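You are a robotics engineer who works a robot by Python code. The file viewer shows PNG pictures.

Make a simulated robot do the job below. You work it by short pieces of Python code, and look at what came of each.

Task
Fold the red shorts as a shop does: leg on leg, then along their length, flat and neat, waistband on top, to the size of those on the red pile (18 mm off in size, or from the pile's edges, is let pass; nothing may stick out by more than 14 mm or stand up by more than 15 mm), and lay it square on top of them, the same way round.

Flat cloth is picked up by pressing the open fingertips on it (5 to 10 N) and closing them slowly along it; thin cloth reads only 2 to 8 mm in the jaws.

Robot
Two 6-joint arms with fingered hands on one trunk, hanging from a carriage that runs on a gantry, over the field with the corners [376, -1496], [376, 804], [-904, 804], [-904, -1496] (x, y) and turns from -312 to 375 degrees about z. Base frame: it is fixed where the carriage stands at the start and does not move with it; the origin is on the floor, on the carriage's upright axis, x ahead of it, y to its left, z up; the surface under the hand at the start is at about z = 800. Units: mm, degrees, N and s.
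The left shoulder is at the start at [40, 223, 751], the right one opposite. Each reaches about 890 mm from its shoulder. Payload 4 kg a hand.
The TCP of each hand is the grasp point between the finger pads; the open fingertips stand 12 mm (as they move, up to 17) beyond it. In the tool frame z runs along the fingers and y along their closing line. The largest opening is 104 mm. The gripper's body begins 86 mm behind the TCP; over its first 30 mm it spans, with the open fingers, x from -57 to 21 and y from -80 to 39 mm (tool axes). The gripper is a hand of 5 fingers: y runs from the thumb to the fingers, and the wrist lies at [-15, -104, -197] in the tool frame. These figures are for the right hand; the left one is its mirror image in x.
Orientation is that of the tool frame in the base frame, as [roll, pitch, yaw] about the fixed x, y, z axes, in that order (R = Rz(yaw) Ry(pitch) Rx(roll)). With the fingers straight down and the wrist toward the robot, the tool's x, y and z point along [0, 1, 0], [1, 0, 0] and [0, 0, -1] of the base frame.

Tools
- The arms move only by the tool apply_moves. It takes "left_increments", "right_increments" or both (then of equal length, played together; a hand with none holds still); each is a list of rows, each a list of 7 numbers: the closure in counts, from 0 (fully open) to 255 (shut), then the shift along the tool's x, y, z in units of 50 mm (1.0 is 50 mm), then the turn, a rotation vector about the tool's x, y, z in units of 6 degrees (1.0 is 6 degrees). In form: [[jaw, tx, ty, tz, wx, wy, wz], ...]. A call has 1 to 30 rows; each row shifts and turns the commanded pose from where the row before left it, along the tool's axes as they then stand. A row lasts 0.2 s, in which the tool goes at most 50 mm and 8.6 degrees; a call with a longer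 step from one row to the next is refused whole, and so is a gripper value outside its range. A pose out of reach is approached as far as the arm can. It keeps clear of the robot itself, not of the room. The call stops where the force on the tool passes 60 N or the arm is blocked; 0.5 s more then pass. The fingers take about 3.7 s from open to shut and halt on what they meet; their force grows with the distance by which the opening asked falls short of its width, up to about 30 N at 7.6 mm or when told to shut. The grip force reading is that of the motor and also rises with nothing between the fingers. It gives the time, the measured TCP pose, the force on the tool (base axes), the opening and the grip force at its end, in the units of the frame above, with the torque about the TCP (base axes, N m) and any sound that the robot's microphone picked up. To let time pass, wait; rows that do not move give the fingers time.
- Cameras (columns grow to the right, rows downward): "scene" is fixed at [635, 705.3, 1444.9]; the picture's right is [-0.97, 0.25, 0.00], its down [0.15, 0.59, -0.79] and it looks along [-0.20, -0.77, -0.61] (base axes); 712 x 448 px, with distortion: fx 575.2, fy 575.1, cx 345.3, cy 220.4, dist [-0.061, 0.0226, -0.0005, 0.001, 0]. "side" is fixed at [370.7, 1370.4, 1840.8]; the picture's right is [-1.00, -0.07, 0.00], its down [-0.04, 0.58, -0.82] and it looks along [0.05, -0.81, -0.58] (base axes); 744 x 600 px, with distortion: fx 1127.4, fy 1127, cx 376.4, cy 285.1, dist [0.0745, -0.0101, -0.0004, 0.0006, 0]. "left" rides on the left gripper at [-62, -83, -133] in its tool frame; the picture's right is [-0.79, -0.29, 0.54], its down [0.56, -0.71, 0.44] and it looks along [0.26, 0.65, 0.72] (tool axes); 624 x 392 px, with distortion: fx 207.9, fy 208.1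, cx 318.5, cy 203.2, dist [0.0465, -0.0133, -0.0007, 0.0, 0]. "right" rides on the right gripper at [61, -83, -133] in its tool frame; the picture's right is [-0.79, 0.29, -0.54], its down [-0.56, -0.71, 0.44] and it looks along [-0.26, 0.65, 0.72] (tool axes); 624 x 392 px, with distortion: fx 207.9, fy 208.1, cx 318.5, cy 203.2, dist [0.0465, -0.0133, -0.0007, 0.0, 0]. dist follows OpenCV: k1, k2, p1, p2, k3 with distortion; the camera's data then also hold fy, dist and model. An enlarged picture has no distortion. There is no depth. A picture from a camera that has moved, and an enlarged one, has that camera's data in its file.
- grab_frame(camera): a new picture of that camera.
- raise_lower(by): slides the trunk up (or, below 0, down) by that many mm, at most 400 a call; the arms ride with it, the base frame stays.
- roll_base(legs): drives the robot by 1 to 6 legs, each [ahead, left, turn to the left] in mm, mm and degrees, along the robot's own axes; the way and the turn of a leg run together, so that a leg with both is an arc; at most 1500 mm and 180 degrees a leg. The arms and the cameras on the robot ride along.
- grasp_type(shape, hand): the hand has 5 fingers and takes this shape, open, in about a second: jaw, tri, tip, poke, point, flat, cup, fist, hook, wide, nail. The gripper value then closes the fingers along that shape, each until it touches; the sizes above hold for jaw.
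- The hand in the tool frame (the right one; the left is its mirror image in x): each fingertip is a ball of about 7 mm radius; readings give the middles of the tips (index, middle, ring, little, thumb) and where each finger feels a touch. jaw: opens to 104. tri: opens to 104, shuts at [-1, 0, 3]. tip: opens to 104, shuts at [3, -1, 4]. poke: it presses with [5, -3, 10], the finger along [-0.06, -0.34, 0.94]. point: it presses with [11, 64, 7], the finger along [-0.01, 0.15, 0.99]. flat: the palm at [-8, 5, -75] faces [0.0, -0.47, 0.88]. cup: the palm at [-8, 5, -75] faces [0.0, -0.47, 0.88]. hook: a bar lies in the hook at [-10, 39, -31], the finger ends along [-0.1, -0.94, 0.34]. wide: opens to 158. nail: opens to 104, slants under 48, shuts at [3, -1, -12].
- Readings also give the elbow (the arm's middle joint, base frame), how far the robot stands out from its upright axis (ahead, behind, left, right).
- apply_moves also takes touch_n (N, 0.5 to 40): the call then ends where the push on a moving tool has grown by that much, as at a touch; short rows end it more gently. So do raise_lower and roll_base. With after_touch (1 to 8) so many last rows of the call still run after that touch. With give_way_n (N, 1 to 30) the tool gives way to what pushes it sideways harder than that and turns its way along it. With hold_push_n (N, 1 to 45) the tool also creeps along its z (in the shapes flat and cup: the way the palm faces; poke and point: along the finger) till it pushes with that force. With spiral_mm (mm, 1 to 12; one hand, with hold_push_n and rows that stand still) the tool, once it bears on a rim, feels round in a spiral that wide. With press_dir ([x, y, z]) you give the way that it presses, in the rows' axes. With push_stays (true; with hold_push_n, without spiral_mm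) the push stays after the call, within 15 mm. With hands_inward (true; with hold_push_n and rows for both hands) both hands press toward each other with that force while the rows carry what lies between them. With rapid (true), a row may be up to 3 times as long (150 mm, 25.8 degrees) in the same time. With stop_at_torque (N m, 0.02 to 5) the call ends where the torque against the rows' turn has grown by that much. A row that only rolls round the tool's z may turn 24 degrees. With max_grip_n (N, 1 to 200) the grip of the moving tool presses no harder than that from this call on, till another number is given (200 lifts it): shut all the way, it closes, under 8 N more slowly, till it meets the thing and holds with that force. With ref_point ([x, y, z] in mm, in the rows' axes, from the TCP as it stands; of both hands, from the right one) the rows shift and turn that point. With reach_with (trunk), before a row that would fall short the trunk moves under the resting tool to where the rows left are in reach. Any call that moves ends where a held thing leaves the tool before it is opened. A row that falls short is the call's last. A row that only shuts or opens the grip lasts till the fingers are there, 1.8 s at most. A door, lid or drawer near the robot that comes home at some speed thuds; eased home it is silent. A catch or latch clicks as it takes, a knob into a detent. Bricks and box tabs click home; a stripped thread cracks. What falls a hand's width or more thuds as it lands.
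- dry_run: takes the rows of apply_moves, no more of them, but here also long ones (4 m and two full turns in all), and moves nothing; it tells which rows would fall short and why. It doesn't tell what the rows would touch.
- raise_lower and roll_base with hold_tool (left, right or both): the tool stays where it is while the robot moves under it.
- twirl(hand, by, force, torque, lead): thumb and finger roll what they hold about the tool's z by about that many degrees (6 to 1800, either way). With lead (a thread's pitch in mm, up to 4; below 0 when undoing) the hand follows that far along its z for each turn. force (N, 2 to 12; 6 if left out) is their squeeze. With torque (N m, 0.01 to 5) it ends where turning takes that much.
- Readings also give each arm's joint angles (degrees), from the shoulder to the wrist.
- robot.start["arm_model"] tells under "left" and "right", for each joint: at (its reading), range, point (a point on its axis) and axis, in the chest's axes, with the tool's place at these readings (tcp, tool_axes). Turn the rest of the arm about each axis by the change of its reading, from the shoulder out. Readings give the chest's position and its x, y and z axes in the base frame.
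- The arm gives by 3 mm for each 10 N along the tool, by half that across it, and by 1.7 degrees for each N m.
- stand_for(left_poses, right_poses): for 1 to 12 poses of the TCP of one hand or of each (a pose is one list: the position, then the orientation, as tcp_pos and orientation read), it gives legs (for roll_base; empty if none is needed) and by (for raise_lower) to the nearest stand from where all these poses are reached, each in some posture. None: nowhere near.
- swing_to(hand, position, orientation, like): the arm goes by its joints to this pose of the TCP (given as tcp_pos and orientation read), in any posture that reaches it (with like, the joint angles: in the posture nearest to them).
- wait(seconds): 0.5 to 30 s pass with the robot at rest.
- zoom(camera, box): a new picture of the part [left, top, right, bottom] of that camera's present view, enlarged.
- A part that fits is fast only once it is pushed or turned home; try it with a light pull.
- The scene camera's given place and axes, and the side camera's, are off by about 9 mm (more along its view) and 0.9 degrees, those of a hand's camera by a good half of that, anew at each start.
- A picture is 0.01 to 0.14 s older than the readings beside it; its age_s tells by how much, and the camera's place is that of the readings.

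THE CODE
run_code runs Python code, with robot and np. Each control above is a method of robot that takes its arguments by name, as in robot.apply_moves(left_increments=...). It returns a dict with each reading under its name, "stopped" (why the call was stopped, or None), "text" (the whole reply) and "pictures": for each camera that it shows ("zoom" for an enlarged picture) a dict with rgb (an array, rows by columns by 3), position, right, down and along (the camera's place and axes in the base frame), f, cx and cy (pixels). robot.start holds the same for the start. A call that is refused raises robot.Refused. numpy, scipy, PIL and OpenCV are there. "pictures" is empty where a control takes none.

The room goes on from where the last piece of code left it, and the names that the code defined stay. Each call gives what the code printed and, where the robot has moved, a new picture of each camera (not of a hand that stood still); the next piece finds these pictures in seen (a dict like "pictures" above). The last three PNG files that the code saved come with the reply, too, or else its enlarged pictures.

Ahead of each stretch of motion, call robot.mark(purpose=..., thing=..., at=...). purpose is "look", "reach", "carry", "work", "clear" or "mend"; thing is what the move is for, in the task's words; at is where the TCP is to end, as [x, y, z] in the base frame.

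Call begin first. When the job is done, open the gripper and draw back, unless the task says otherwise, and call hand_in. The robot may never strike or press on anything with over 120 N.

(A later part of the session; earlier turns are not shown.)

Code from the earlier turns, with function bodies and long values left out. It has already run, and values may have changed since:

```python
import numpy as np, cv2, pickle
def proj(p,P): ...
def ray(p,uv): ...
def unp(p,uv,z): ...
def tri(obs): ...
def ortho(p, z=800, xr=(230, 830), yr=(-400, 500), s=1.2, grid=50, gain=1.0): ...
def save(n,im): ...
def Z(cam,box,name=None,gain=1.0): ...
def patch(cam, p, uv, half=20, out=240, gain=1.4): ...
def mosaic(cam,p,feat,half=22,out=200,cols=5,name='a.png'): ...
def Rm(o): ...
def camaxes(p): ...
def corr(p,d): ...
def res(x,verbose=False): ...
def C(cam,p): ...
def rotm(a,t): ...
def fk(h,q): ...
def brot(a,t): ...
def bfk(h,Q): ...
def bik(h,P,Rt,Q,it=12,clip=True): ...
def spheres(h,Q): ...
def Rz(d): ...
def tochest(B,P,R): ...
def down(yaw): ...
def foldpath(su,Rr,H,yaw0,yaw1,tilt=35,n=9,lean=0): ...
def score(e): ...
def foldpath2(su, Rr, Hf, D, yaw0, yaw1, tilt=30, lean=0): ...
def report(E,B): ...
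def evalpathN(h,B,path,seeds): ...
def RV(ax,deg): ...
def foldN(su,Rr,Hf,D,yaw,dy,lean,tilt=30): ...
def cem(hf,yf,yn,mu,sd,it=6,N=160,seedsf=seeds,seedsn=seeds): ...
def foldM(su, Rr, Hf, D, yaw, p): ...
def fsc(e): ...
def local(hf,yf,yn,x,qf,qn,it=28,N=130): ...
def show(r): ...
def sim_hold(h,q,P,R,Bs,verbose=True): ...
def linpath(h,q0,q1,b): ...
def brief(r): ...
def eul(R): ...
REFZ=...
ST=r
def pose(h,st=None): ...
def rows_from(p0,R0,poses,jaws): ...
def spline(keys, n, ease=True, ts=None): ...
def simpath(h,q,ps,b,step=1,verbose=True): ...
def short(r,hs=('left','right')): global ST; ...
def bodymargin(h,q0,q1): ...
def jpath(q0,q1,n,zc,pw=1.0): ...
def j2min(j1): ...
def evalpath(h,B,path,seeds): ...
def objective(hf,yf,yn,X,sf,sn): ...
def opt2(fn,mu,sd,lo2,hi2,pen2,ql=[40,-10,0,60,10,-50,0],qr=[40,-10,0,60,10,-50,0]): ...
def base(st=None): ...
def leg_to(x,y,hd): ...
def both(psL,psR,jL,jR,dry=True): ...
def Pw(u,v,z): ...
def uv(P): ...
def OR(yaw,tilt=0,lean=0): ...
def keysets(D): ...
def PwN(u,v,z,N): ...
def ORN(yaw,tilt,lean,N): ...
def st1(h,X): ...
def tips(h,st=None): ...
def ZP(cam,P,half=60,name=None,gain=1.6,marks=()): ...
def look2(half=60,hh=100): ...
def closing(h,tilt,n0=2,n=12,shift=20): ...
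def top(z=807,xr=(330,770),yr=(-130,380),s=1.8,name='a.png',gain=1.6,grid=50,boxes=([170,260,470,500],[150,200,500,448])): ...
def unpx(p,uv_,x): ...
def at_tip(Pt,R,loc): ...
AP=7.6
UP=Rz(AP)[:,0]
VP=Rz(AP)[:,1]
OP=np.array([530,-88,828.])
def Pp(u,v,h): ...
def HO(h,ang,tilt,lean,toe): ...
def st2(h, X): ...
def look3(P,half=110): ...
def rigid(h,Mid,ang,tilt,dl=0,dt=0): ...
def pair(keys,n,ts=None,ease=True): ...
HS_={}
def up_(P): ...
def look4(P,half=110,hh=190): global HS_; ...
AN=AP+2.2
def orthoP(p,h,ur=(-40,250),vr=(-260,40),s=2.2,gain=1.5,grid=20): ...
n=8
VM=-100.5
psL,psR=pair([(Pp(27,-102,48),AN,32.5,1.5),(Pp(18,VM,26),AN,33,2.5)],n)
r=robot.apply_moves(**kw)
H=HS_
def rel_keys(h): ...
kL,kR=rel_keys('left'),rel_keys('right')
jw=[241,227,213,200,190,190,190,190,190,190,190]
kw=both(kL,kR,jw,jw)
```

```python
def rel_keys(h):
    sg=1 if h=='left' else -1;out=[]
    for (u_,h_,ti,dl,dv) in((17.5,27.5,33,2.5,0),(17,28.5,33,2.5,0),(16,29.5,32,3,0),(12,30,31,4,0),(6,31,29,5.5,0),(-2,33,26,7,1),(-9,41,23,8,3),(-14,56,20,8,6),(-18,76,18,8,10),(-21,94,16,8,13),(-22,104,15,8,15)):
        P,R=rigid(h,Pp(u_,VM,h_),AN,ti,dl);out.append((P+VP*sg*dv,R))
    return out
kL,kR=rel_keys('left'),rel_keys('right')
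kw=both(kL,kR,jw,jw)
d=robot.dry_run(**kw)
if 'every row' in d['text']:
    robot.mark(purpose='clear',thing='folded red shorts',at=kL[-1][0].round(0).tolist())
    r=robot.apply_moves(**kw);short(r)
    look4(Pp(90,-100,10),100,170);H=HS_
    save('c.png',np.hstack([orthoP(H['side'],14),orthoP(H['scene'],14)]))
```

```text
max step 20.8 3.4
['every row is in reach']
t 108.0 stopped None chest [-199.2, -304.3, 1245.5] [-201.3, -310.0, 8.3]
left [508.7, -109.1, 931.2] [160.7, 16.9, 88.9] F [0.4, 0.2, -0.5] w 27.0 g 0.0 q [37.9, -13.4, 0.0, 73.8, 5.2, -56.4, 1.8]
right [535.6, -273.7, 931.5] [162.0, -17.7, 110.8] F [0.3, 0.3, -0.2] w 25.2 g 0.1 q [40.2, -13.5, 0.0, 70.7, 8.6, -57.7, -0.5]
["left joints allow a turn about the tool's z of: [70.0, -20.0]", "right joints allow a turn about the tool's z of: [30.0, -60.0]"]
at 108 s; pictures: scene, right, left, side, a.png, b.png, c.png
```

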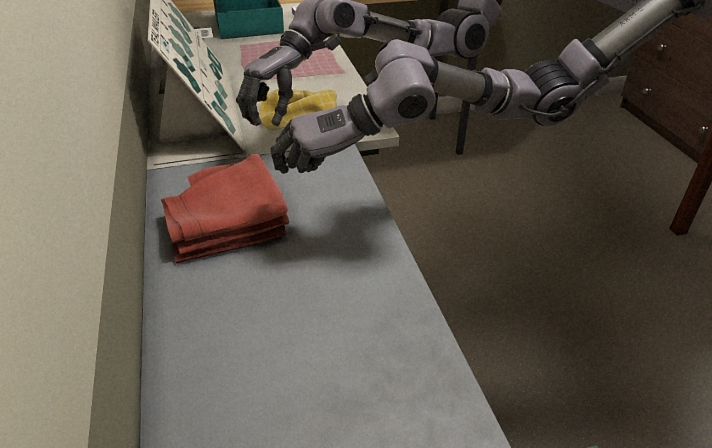

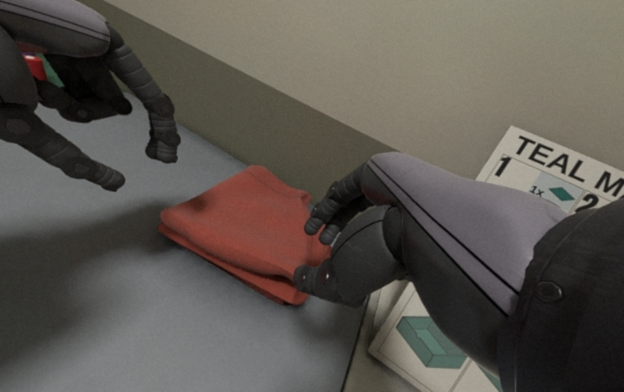

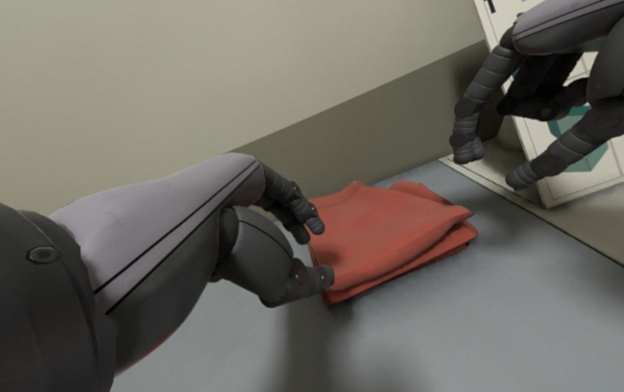

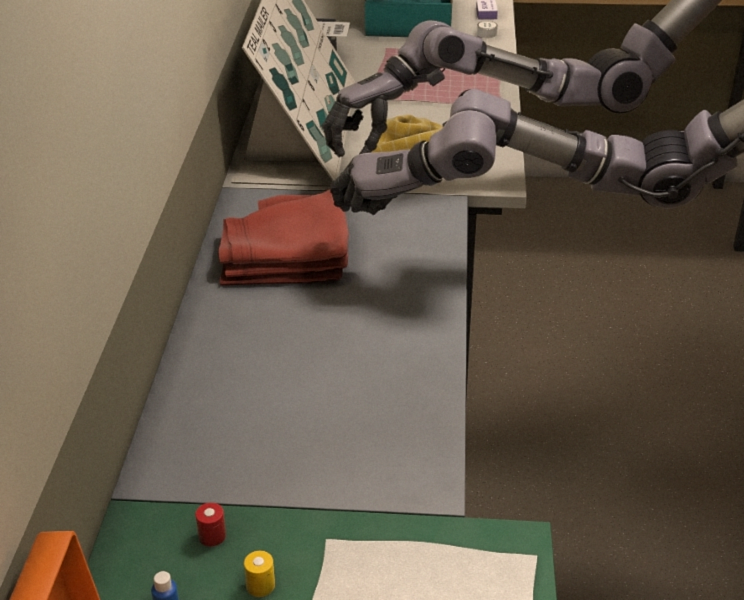

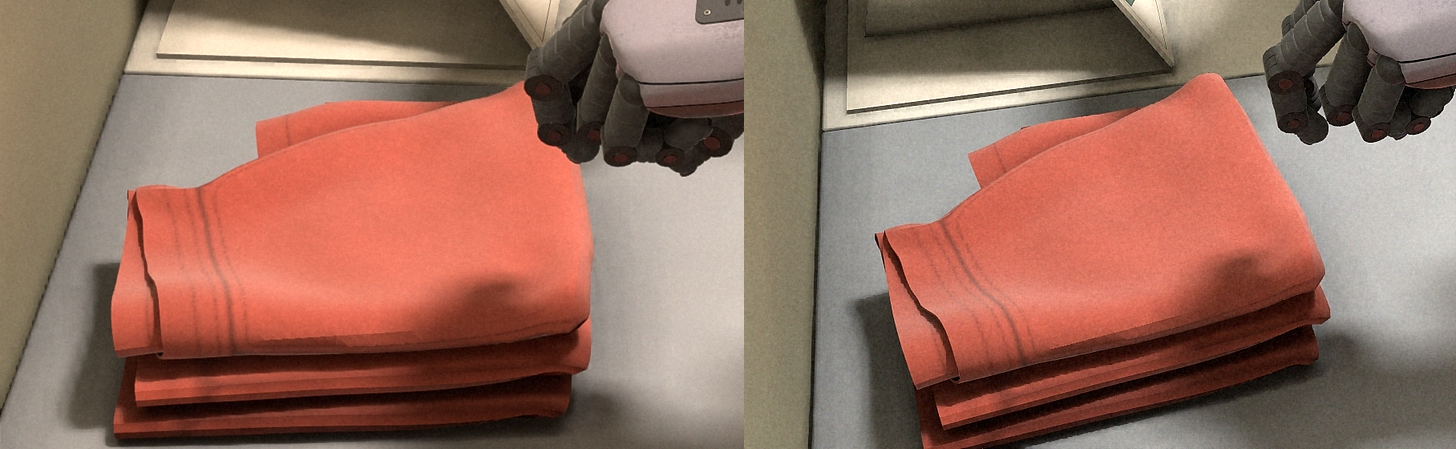

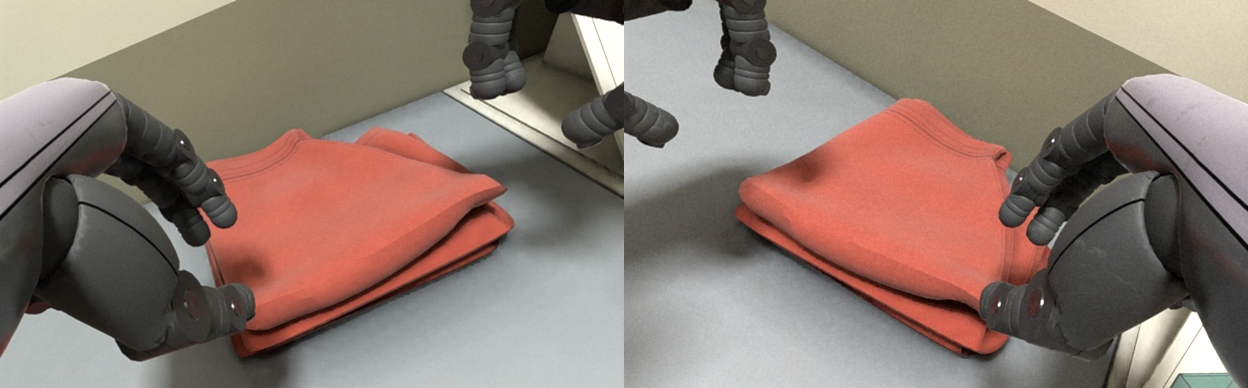

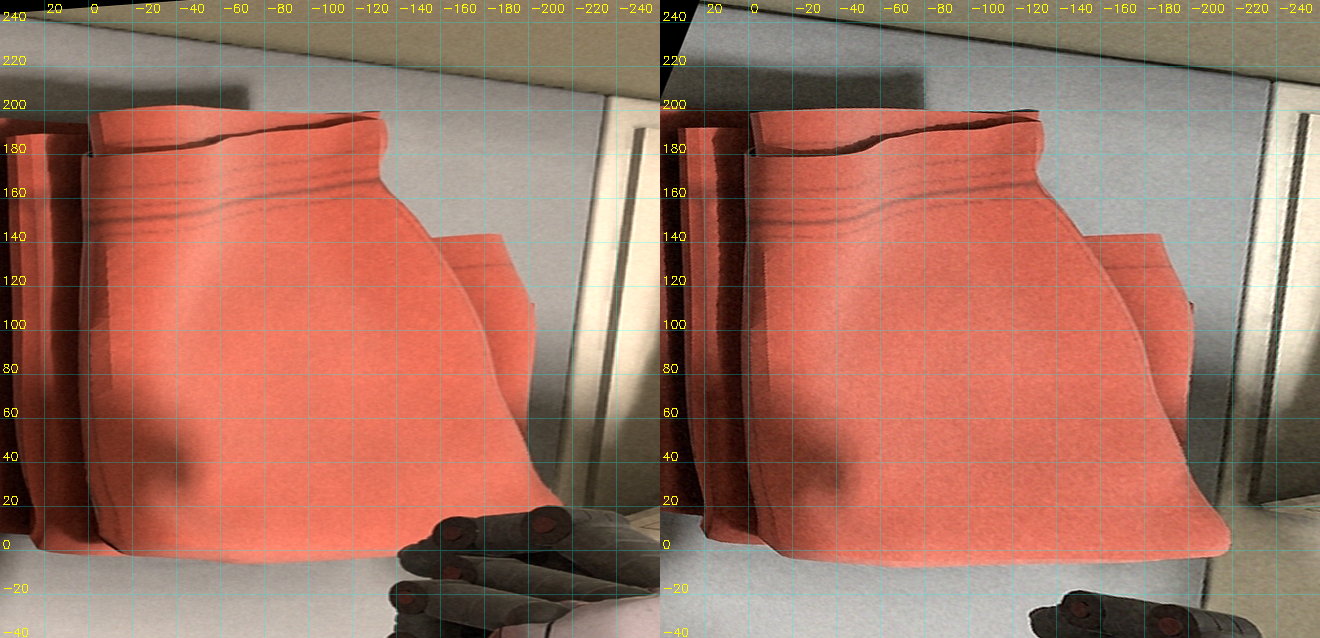

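```python
def ZA(cam,P,half,n=4):
    zs=[ZP(cam,P,half,gain=1.0) for _ in range(n)];z=dict(zs[0]);z['rgb']=np.mean([q['rgb'].astype(np.float32) for q in zs],0).astype(np.float32);z['noise']=float(np.std(zs[0]['rgb'].astype(float)-zs[1]['rgb']));return z
Pc_=Pp(95,-100,12)
ZZ={'side':ZA('side',Pc_,75),'scene':ZA('scene',Pc_,88),'left':ZA('left',Pc_,115),'right':ZA('right',Pc_,125)}
print({k:round(v['noise'],2) for k,v in ZZ.items()},{k:up_(v['position']).round(0).tolist() for k,v in ZZ.items()})
def up2(z,g=1.6,f=1.6): return cv2.resize(np.clip(z['rgb']*g,0,255).astype(np.uint8),None,fx=f,fy=f,interpolation=cv2.INTER_CUBIC)
save('a.png',up2(ZZ['left'],f=2));save('b.png',up2(ZZ['right'],f=2));save('c.png',up2(ZZ['scene'],f=2))
```

```text
{'side': 2.47, 'scene': 3.7, 'left': 1.29, 'right': 2.26} {'side': [38.0, 1474.0, 1012.0], 'scene': [202.0, 760.0, 624.0], 'left': [-154.0, -33.0, 218.0], 'right': [-144.0, -186.0, 224.0]}
at 108 s; pictures: a.png, b.png, c.png
```

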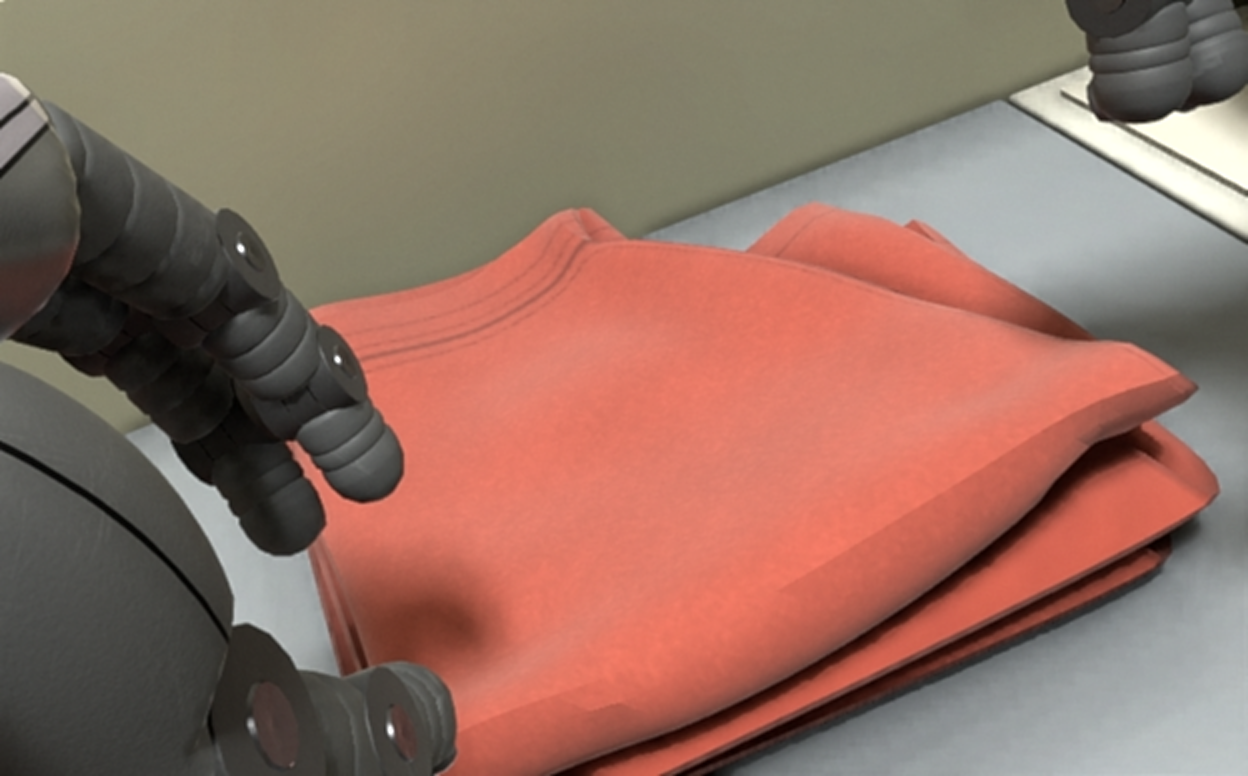

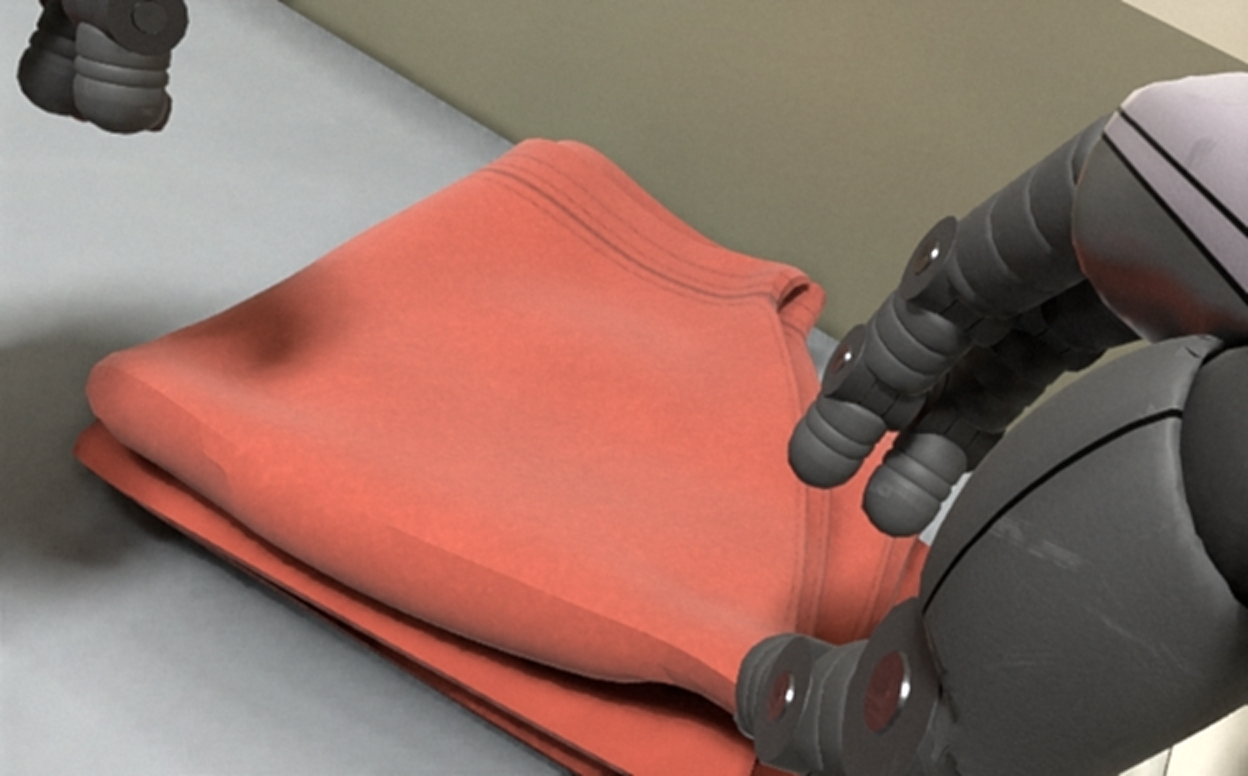

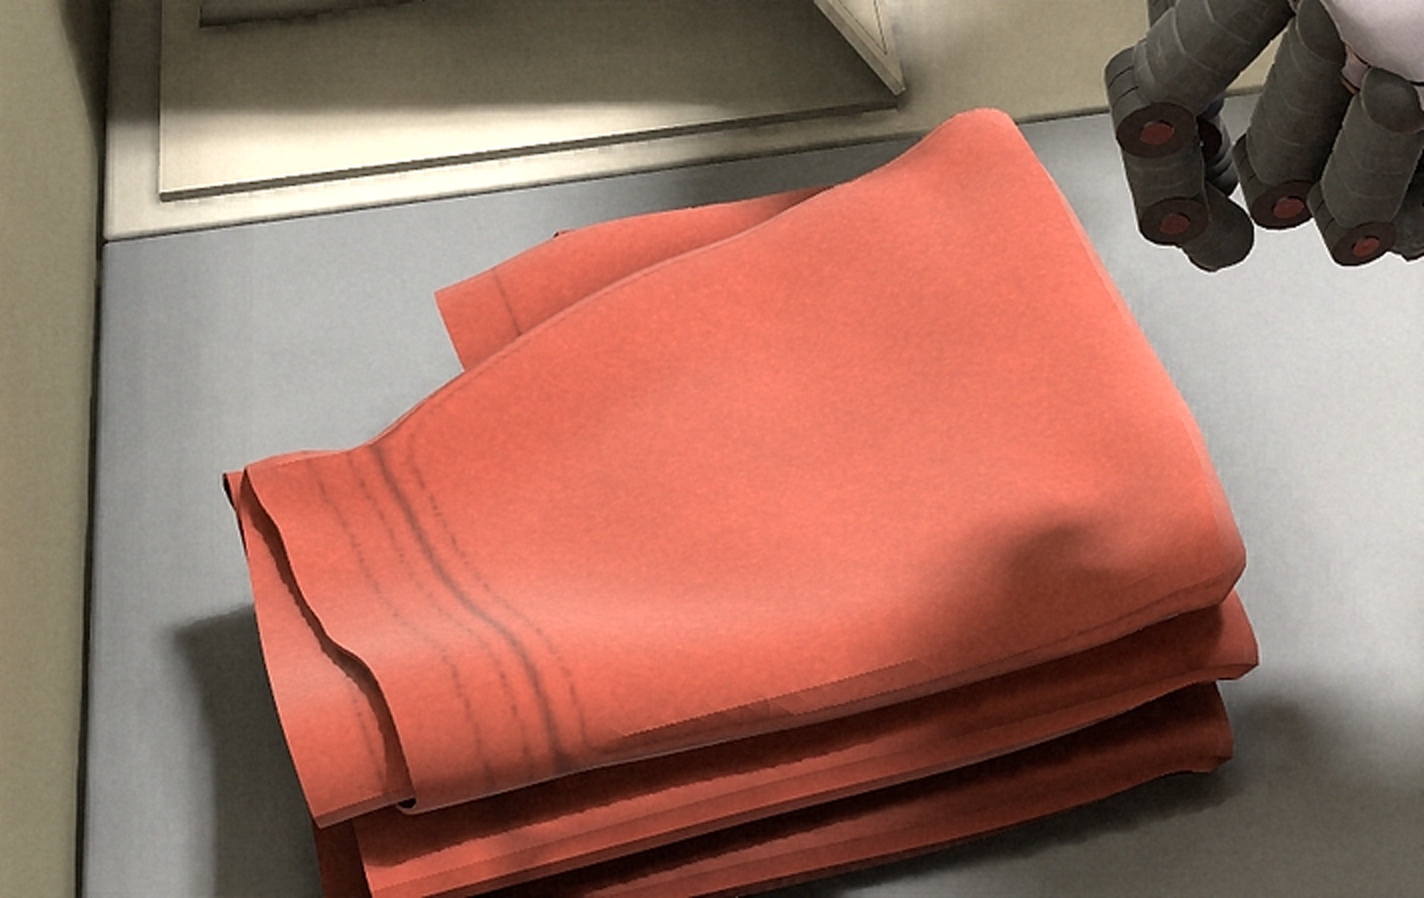

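```python
from scipy.ndimage import gaussian_filter as gf
def heightmap(ZZ,pairs,hs=np.arange(-6,46,1.0),s=1.5,ur=(-20,215),vr=(-230,20),win=7):
    us=ur[1]-np.arange(int((ur[1]-ur[0])*s))/s;vs=vr[1]-np.arange(int((vr[1]-vr[0])*s))/s;Vg,Ug=np.meshgrid(vs,us);sc=[]
    for h in hs:
        P=OP+Ug[...,None]*UP+Vg[...,None]*VP+[0,0,h];I={};Mk={}
        for k,z in ZZ.items():
            q=proj(z,P).astype(np.float32);im=cv2.remap(z['rgb'],q[...,0],q[...,1],cv2.INTER_LINEAR)
            red=(im[...,0]>1.45*im[...,1])&(im[...,0]>30);g=np.log(im[...,0]+im[...,1]+5);d=gf(g,1.0*s)-gf(g,3*s)
            m=cv2.erode(red.astype(np.uint8),np.ones((7,7)))>0;d=np.clip(d,-.012,.012)*m;I[k]=d;Mk[k]=m
        t=0
        for a,b in pairs: t=t+gf(I[a]*I[b],win*s)/np.sqrt(gf(I[a]**2,win*s)*gf(I[b]**2,win*s)+1e-12)
        sc.append(t/len(pairs))
    sc=np.array(sc);return hs[sc.argmax(0)],sc.max(0),us,vs
def printmap(hm,cf,us,vs,thr=.3):
    cols=list(range(0,-215,-15));print('u\\v ',' '.join('%4d'%c for c in cols))
    for u_ in range(195,-10,-15):
        i=np.abs(us-u_).argmin();print('%4d'%u_,' '.join(('%4d'%hm[i,j] if cf[i,j]>thr else '   .') for j in [np.abs(vs-c).argmin() for c in cols]))
for pr_ in([('left','right')],[('scene','side')],[('scene','right'),('scene','left'),('left','right')]):
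    out=heightmap(ZZ,pr_);print(pr_);printmap(*out)
```

```text
[('left', 'right')]
u\v     0  -15  -30  -45  -60  -75  -90 -105 -120 -135 -150 -165 -180 -195 -210
 195    .    .    .   12    7    9   15   24    .    .    .    .    .    .    .
 180    .    .    .   15    8   24   24   30   20   19    .    .    .    .    .
 165    .    .    .   13    6   30   28   23    .    .    8    .    .    .    .
 150    .    .    .   13    .    .   39   22   22   21    8    .    .    .    .
 135    .    .    .   36   33   -1    .   17   25   24   22    .    .    .    .
 120    .    .    .   37   34    .    .   18    .   25   23    .   -3    .    .
 105    .    .    .    .   19   21   20    .   32   23   27    .   -5    .    .
  90   10    9    2    0   20   20   19   19   20    2   31    .   15   12   -5
  75   11   12   22   22    5   19   40   18   19   20   23   23   17   17    .
  60    9   13   24   23    4    .    .   20   21   36   24   23    .    .    .
  45    .   22   22   24   25    .   39   -5   38    .   27   26   25    .    .
  30    .   25   23   24   26   12   26   -6   -6    9   29   29   27    .    .
  15    .   26   25   26   -6   -6   -6   -5   -5   -6   -6   -6   -6    .    .
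   0    .   40   26   28   30   30   24   10   15   14   11   12   44    .    .
[('scene', 'side')]
u\v     0  -15  -30  -45  -60  -75  -90 -105 -120 -135 -150 -165 -180 -195 -210
 195   25   23   22   18   14   11   11   15   17   19    .    .    .    .    .
 180    0   25   26   22   16   13   12   14   20   21    .    .    .    .    .
 165    0   27   27   22   16   13   12   13   20   22    .    .    .    .    .
 150    0   26   26   22   17   13   12   13   21   22   21   18   13   10    .
 135    0   26   26   22   16   13   12   14   22   25   23   19   17   17    .
 120    0   25   23   18   16   16   15   16   17   25   25   22   19   17   11
 105    0   24   21   18   18   18   19   18   18   22   26   25   21   23   13
  90    0   23   21   20   19   19   18   19   18   19   26   25   23   21   16
  75   -3   24   22   20   18   18   18   19   18   19   22   24   22   21   15
  60   -2   25   23   22   21   20   19   20   21   21   22   25   23   21   16
  45   -3   25   23   24   22   23   24   23   23   25   38   29   27   25   14
  30   -2   25   23   24   23   25   26   27   29   27   41   32   27   19   11
  15   -2   26   24   29   28   29   30   31    .    .    .    .    .   17    9
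   0   -3   24   24   30   28   25   27   27    .    .    .    .    .    .    .
[('scene', 'right'), ('scene', 'left'), ('left', 'right')]
u\v     0  -15  -30  -45  -60  -75  -90 -105 -120 -135 -150 -165 -180 -195 -210
 195    .    .    .   13    9    9   17    .    .    .    .    .    .    .    .
 180    .    .    .   15   10    .   18    .    .    .    .    .    .    .    .
 165    .    .    .    .    .    .    .    .    .    .    .    .    .    .    .
 150    .    .    .    .    .    .    .    .   22   21    .    .    .    .    .
 135    .    .    .    .    .    .    .    .   27   28    .    .    .    .    .
 120    .    .    .    .    .    .    .    .    .   25    .    .    .    .    .
 105    .    .    .    .   19    .    .    .    .    .   28    .   26   26    .
  90   10    7    6    .   19   19   19   19   19    .   31   29   26   19    .
  75    .    .   22   20    .   18   18   18   18   19   32   25   20   19    .
  60    .    .   23   23    .    .    .   19   20    .    .   25    .    .    .
  45    .   22   23   24   24    .    .    .    .    .   28   27   26    .    .
  30    .   23   23   23   24    .    .    .    .    .    .   29   27    .    .
  15    .    .   17    9   -6   -6   -6   31   33   34   34   35   35    .    .
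   0    .   31   30   30   29   29   17   17   19   34   34   12   17    .    .
at 108 s; pictures: none, as the robot has not moved
```

```python
def U8(z): q=dict(z);q['rgb']=np.clip(z['rgb'],0,255).astype(np.uint8);return q
def redmask(im): im=im.astype(float);return (im[...,0]>1.5*im[...,1])&(im[...,0]>45)
s_=4;ur=(-25,220);vr=(-235,25)
def outline(z,h):
    im=orthoP(U8(z),h,ur,vr,s_,gain=1.0,grid=0);return redmask(cv2.GaussianBlur(im,(0,0),1.2))
def ext(m,vlist):
    o=[]
    for v_ in vlist:
        c=m[:,int((vr[1]-v_)*s_)];i=np.where(c)[0];o.append((round(ur[1]-i[-1]/s_,1),round(ur[1]-i[0]/s_,1)) if len(i) else None)
    return o
vl=[-15,-30,-50,-70,-90,-110,-125,-150,-170,-190]
RS=C('side',REFZ['side']);RC=C('scene',REFZ['scene'])
print('v',vl)
print('pile fold (side,h=-5)',[e[0] for e in ext(outline(RS,-5),vl)]);print('pile waist (scene,h=-2)',[e[1] for e in ext(outline(RC,-2),vl)])
print('ours fold (side,h=18)',[e[0] for e in ext(outline(ZZ['side'],18),vl)]);print('ours fold (scene,h=22)',[e[0] for e in ext(outline(ZZ['scene'],22),vl)]);print('ours waist (scene,h=16)',[e[1] for e in ext(outline(ZZ['scene'],16),vl)])
a=orthoP(U8(ZZ['scene']),20,ur,vr,3);b=orthoP(RC,-3,ur,vr,3);save('a.png',np.hstack([a,b]))
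a=orthoP(U8(ZZ['left']),20,ur,vr,3);b=orthoP(U8(ZZ['right']),20,ur,vr,3);save('b.png',np.hstack([a,b]))
```

```text
v [-15, -30, -50, -70, -90, -110, -125, -150, -170, -190]
pile fold (side,h=-5) [np.float64(-2.0), np.float64(-2.8), np.float64(-3.0), np.float64(-3.0), np.float64(-3.0), np.float64(-2.8), np.float64(-2.8), np.float64(-2.2), np.float64(-1.8), np.float64(-0.5)]
pile waist (scene,h=-2) [np.float64(200.2), np.float64(199.8), np.float64(198.2), np.float64(192.2), np.float64(192.2), np.float64(191.8), np.float64(170.5), np.float64(137.5), np.float64(137.5), np.float64(125.0)]
ours fold (side,h=18) [np.float64(-2.2), np.float64(-2.8), np.float64(-4.2), np.float64(-5.5), np.float64(-4.8), np.float64(-3.5), np.float64(-2.8), np.float64(8.2), np.float64(14.8), np.float64(16.8)]
ours fold (scene,h=22) [np.float64(-1.0), np.float64(-2.2), np.float64(-3.8), np.float64(-4.2), np.float64(-3.5), np.float64(-2.8), np.float64(-2.5), np.float64(-2.2), np.float64(-1.5), np.float64(-0.5)]
ours waist (scene,h=16) [np.float64(200.2), np.float64(201.0), np.float64(201.2), np.float64(200.8), np.float64(199.5), np.float64(199.2), np.float64(199.2), np.float64(142.8), np.float64(143.8), np.float64(127.2)]
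at 108 s; pictures: a.png, b.png
```

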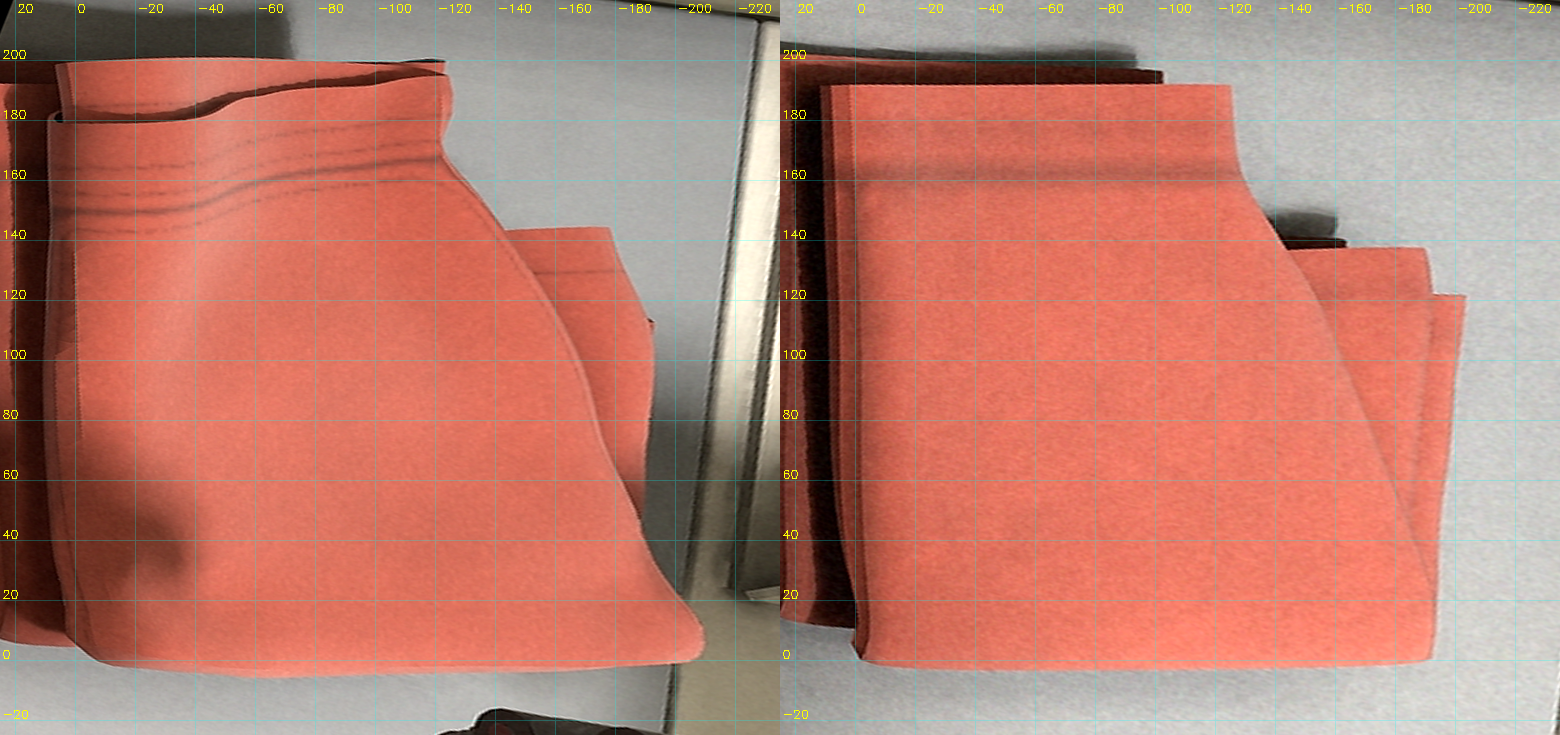

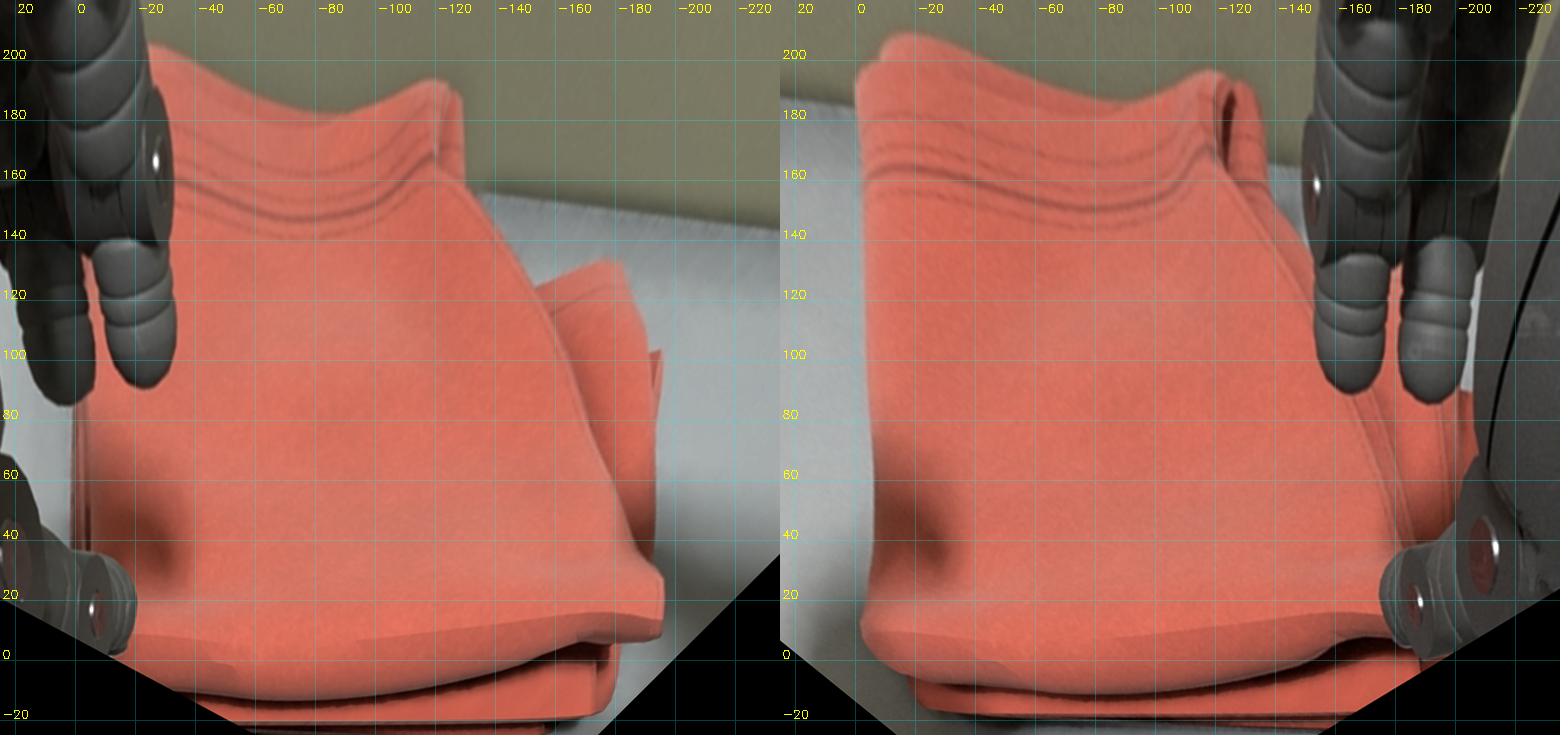

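```python
import inspect
Pc_=Pp(100,-100,20)
z1=ZP('side',Pc_,75,'a.png',1.0)
z2=ZP('scene',Pc_,88,'b.png',1.0)
```

```text
at 108 s; pictures: a.png, b.png
```

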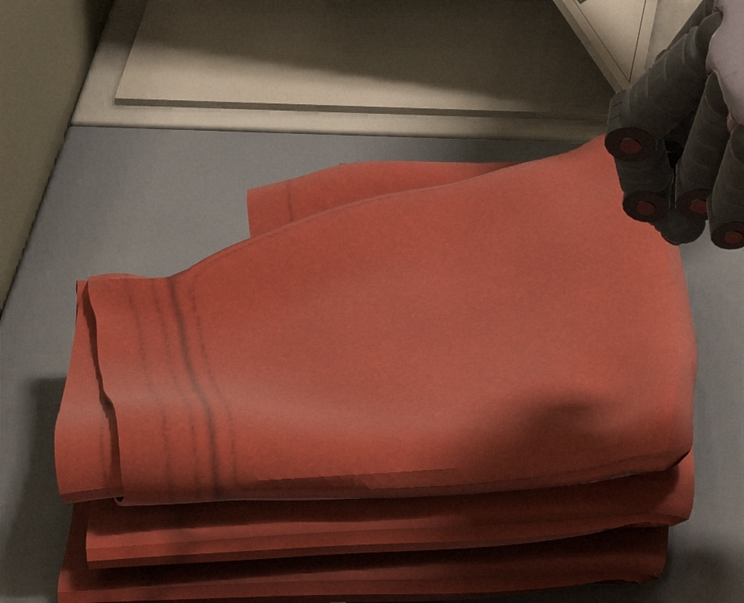

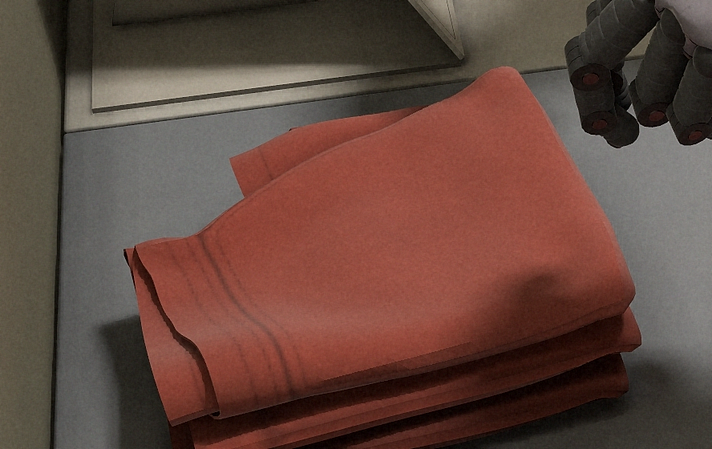

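```python
zl=ZP('left',Pp(10,-120,20),170,'a.png',1.7)
zr=ZP('right',Pp(10,-120,20),170,'b.png',1.7)
print(zl['position'],zr['position'])
print(ST['text'])
```

```text
[ 382.02703252 -141.05657309 1046.36722995] [ 412.21481448 -291.7276324  1052.24256283]
t: 108.0
left_tcp_pos: [508.7, -109.1, 931.2]
left_orientation: [160.7, 16.9, 88.9]
left_ft_force: [0.4, 0.2, -0.5]
left_ft_torque: [-0.04, -0.01, -0.04]
left_gripper_width: 27.0
left_grip_force: 0.0
left_shape: tri
left_fingertips: [[-6.4, 21.1, 3.8], [9.3, 21.7, 4.1], [25.7, -6.8, -54.6], [41.5, -9.9, -61.8], [-0.1, -21.5, 3.2]]
left_joint angles: [37.9, -13.4, 0.0, 73.8, 5.2, -56.4, 1.8]
left_elbow: [47.0, -124.0, 1000.0]
right_tcp_pos: [535.6, -273.7, 931.5]
right_orientation: [162.0, -17.7, 110.8]
right_ft_force: [0.3, 0.3, -0.2]
right_ft_torque: [0.0, 0.02, 0.02]
right_gripper_width: 25.2
right_grip_force: 0.1
right_shape: tri
right_fingertips: [[6.6, 19.8, 4.4], [-10.1, 20.2, 3.2], [-26.1, -6.7, -56.2], [-41.6, -8.6, -62.3], [-0.6, -21.8, 3.8]]
right_joint angles: [40.2, -13.5, 0.0, 70.7, 8.6, -57.7, -0.5]
right_elbow: [97.0, -405.0, 1010.0]
left joints allow a turn about the tool's z of: [70.0, -20.0]
right joints allow a turn about the tool's z of: [30.0, -60.0]
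trunk travel left (down, up): [-578.0, 222.0]
robot x, y, heading: [-201.3, -310.0, 8.3]
stands out: [780.0, 90.0, 290.0, 290.0]
chest position: [-199.2, -304.3, 1245.5]
chest axes: [[0.9897, 0.1434, 0.0], [-0.1434, 0.9897, -0.0001], [-0.0001, 0.0001, 1.0]]
at 108 s; pictures: a.png, b.png
```

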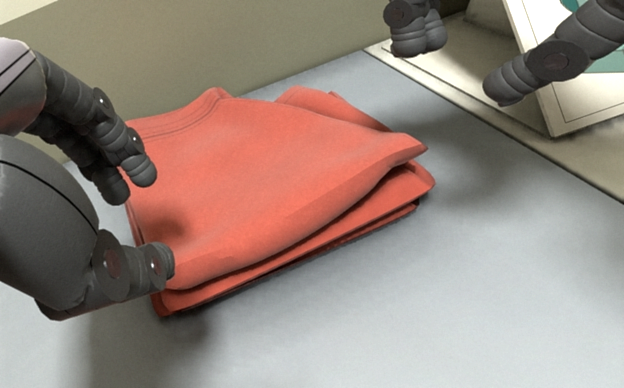

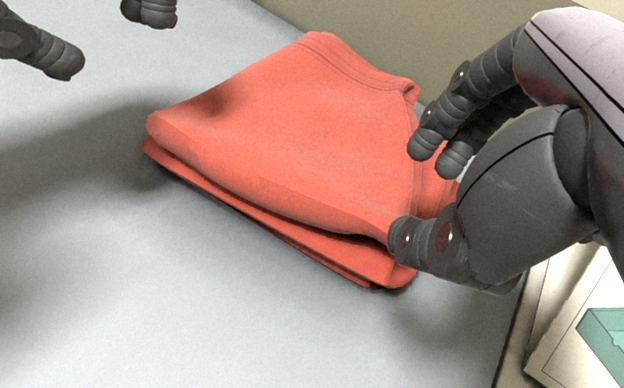

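```python
nP=np.array([0,-0.47,0.88]);nP/=np.linalg.norm(nP);fP=np.array([0,nP[2],-nP[1]])
def palm(h): return np.array([-8 if h=='right' else 8,5,-75.])
def flatpose(h,u,v,hh,tilt,lean,toe,ahead):
    R=HO(h,AP,tilt,lean,toe)[0] if HO(h,AP,tilt,lean,toe).ndim==3 else HO(h,AP,tilt,lean,toe)
    c=palm(h)+fP*ahead
    return Pp(u,v,hh)-R@c,R
def flatR(h,pitch,roll,toe):
    # palm down, toe about the vertical; pitch>0: fingers down
    sg=1 if h=='left' else -1
    return Rz(AP-sg*toe)@RV([-sg,0,0],roll)@RV([0,-1,0],28.1-pitch)@down(90)
print(np.shape(HO('left',AP,28,0,0)),np.shape(flatR('left',0,0,20)))
def fl(h,u,v,hh,pitch,roll,toe,ahead):
    R=np.array(flatR(h,pitch,roll,toe)).reshape(3,3);c=palm(h)+fP*ahead
    return Pp(u,v,hh)-R@c,R
for toe in (10,20,30,40):
  for dz in (0,-60,-120):
    b=base().copy();b[2]+=dz
    for h,v in (('left',-45),('right',-160)):
        P,R=fl(h,15,v,20,2,0,toe,70)
        print(toe,dz,(R@nP).round(2),end=' ')
        q,_,_=simpath(h,ST[h+'_joint angles'],spline([pose(h),(P,R)],10),b,verbose=False);simpath(h,q,[(P,R)],b)
```

```text
(1, 3, 3) (1, 3, 3)
10 0 [-0.03  0.   -1.  ] left [ 509. -137.  781.] [ 33. -17.   0.  46. -19. -18.   4.] err [0.] sv [0.12] wall 244.0 low 843.0 body 154.0
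10 0 [-0.03 -0.01 -1.  ] right [ 524. -250.  781.] [ 33. -18.   0.  43. -31. -15.  17.] err [0.] sv [0.09] wall 224.0 low 840.0 body 150.0
10 -60 [-0.03  0.   -1.  ] left [ 509. -137.  781.] [ 31. -19.   0.  61. -14. -30.  -3.] err [0.] sv [0.23] wall 244.0 low 843.0 body 143.0
10 -60 [-0.03 -0.01 -1.  ] right [ 524. -250.  781.] [ 32. -21.   0.  59. -21. -29.   3.] err [0.] sv [0.21] wall 224.0 low 843.0 body 137.0
10 -120 [-0.03  0.   -1.  ] left [ 509. -137.  781.] [ 33. -21.   0.  70. -14. -41.  -5.] err [0.] sv [0.31] wall 244.0 low 809.0 body 138.0
10 -120 [-0.03 -0.01 -1.  ] right [ 524. -250.  781.] [ 33. -23.   0.  68. -19. -39.  -1.] err [2.1] sv [0.29] wall 223.0 low 813.0 body 132.0
20 0 [-0.03  0.01 -1.  ] left [ 509. -130.  781.] [ 34. -13.   0.  52.  14. -27. -29.] err [0.] sv [0.24] wall 241.0 low 843.0 body 169.0
20 0 [-0.03 -0.02 -1.  ] right [ 526. -257.  781.] [ 34. -15.   0.  51.   8. -24. -24.] err [0.] sv [0.22] wall 219.0 low 843.0 body 162.0
20 -60 [-0.03  0.01 -1.  ] left [ 509. -130.  781.] [ 33. -15.   0.  64.   8. -37. -24.] err [0.] sv [0.33] wall 241.0 low 843.0 body 161.0
20 -60 [-0.03 -0.02 -1.  ] right [ 526. -257.  781.] [ 32. -17.   0.  63.   4. -35. -20.] err [0.] sv [0.31] wall 219.0 low 843.0 body 153.0
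20 -120 [-0.03  0.01 -1.  ] left [ 509. -130.  781.] [ 34. -17.   0.  73.   5. -47. -21.] err [0.] sv [0.39] wall 241.0 low 806.0 body 158.0
20 -120 [-0.03 -0.02 -1.  ] right [ 526. -257.  781.] [ 34. -19.   0.  72.   1. -45. -18.] err [0.] sv [0.37] wall 219.0 low 809.0 body 149.0
30 0 [-0.03  0.01 -1.  ] left [ 509. -122.  781.] [ 37.  -9.   0.  50.  35. -35. -48.] err [0.] sv [0.22] wall 237.0 low 843.0 body 192.0
30 0 [-0.03 -0.02 -1.  ] right [ 528. -264.  781.] [ 37. -11.   0.  51.  30. -33. -45.] err [0.] sv [0.23] wall 213.0 low 843.0 body 184.0
30 -60 [-0.03  0.01 -1.  ] left [ 509. -122.  781.] [ 36. -10.   0.  63.  26. -44. -39.] err [0.] sv [0.32] wall 237.0 low 843.0 body 184.0
30 -60 [-0.03 -0.02 -1.  ] right [ 528. -264.  781.] [ 35. -12.   0.  63.  22. -42. -36.] err [0.] sv [0.33] wall 213.0 low 843.0 body 175.0
30 -120 [-0.03  0.01 -1.  ] left [ 509. -122.  781.] [ 36. -11.   0.  72.  21. -52. -33.] err [0.] sv [0.39] wall 237.0 low 810.0 body 181.0
30 -120 [-0.03 -0.02 -1.  ] right [ 528. -264.  781.] [ 36. -14.   0.  72.  17. -51. -31.] err [0.] sv [0.4] wall 213.0 low 811.0 body 172.0
40 0 [-0.03  0.02 -1.  ] left [ 512. -115.  781.] [ 44.  -4.   0.  40.  51. -42. -65.] err [0.] sv [0.14] wall 232.0 low 843.0 body 219.0
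40 0 [-0.02 -0.03 -1.  ] right [ 532. -270.  781.] [ 43.  -6.   0.  42.  48. -40. -62.] err [0.] sv [0.16] wall 207.0 low 843.0 body 210.0
40 -60 [-0.03  0.02 -1.  ] left [ 512. -115.  781.] [ 40.  -6.   0.  57.  41. -50. -52.] err [0.] sv [0.26] wall 232.0 low 843.0 body 208.0
40 -60 [-0.02 -0.03 -1.  ] right [ 532. -270.  781.] [ 40.  -8.   0.  58.  37. -49. -49.] err [0.] sv [0.28] wall 207.0 low 843.0 body 199.0
40 -120 [-0.03  0.02 -1.  ] left [ 512. -115.  781.] [ 41.  -6.   0.  67.  35. -58. -44.] err [0.] sv [0.34] wall 232.0 low 824.0 body 205.0
40 -120 [-0.02 -0.03 -1.  ] right [ 532. -270.  781.] [ 40.  -9.   0.  68.  32. -57. -42.] err [0.] sv [0.35] wall 207.0 low 822.0 body 196.0
at 108 s; pictures: none, as the robot has not moved
```

```python
robot.mark(purpose='work',thing='red shorts (press the fold flat)',at=[526,-257,781])
r=robot.grasp_type(shape='flat',hand='right');short(r)
r=robot.grasp_type(shape='flat',hand='left');short(r)
for h in ('left','right'):
    T=np.array(ST[h+'_fingertips']);print(h,T.tolist());d=T-palm(h);print(' side',d[:,0].round(0),'ahead',(d@fP).round(0),'below',(d@nP).round(0))
M=(pose('left')[0]+pose('right')[0])/2+[0,0,50]
z1=ZP('side',M,130,'a.png',1.8);z2=ZP('scene',M,140,'b.png',1.8)
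```

```text
t 108.9 stopped None chest [-199.2, -304.3, 1245.5] [-201.3, -310.0, 8.3]
left [508.7, -109.0, 931.2] [160.7, 16.9, 88.9] F [0.4, 0.4, -0.4] w 27.0 g 0.0 q [37.9, -13.4, 0.0, 73.8, 5.2, -56.4, 1.8]
right [535.6, -273.4, 931.5] [162.0, -17.8, 110.8] F [0.5, 0.3, -0.2] w 96.0 g 0.0 q [40.2, -13.5, 0.0, 70.7, 8.6, -57.7, -0.6]
t 109.8 stopped None chest [-199.2, -304.3, 1245.5] [-201.3, -310.0, 8.3]
left [508.8, -109.0, 931.3] [160.7, 16.9, 88.9] F [0.5, 0.2, -0.2] w 96.0 g 0.0 q [37.9, -13.4, 0.0, 73.8, 5.2, -56.4, 1.8]
right [535.5, -273.5, 931.4] [162.0, -17.7, 110.8] F [0.4, 0.1, -0.3] w 96.0 g 0.1 q [40.2, -13.5, 0.0, 70.7, 8.6, -57.7, -0.5]
left [[-14.7, 92.7, -20.9], [10.3, 101.7, -14.9], [34.3, 91.5, -17.3], [58.2, 67.7, -29.2], [-45.1, 52.9, -45.2]]
 side [-23.   2.  26.  50. -53.] ahead [103. 114. 103.  77.  56.] below [ 6.  7. 10. 11.  4.]
right [[15.7, 95.5, -25.6], [-10.5, 106.4, -18.9], [-35.1, 97.3, -24.1], [-58.3, 74.9, -36.1], [40.5, 57.3, -46.6]]
 side [ 24.  -2. -27. -50.  48.] ahead [103. 116. 105.  80.  60.] below [1. 2. 1. 1. 0.]
at 110 s; pictures: scene, right, left, side, a.png, b.png
```

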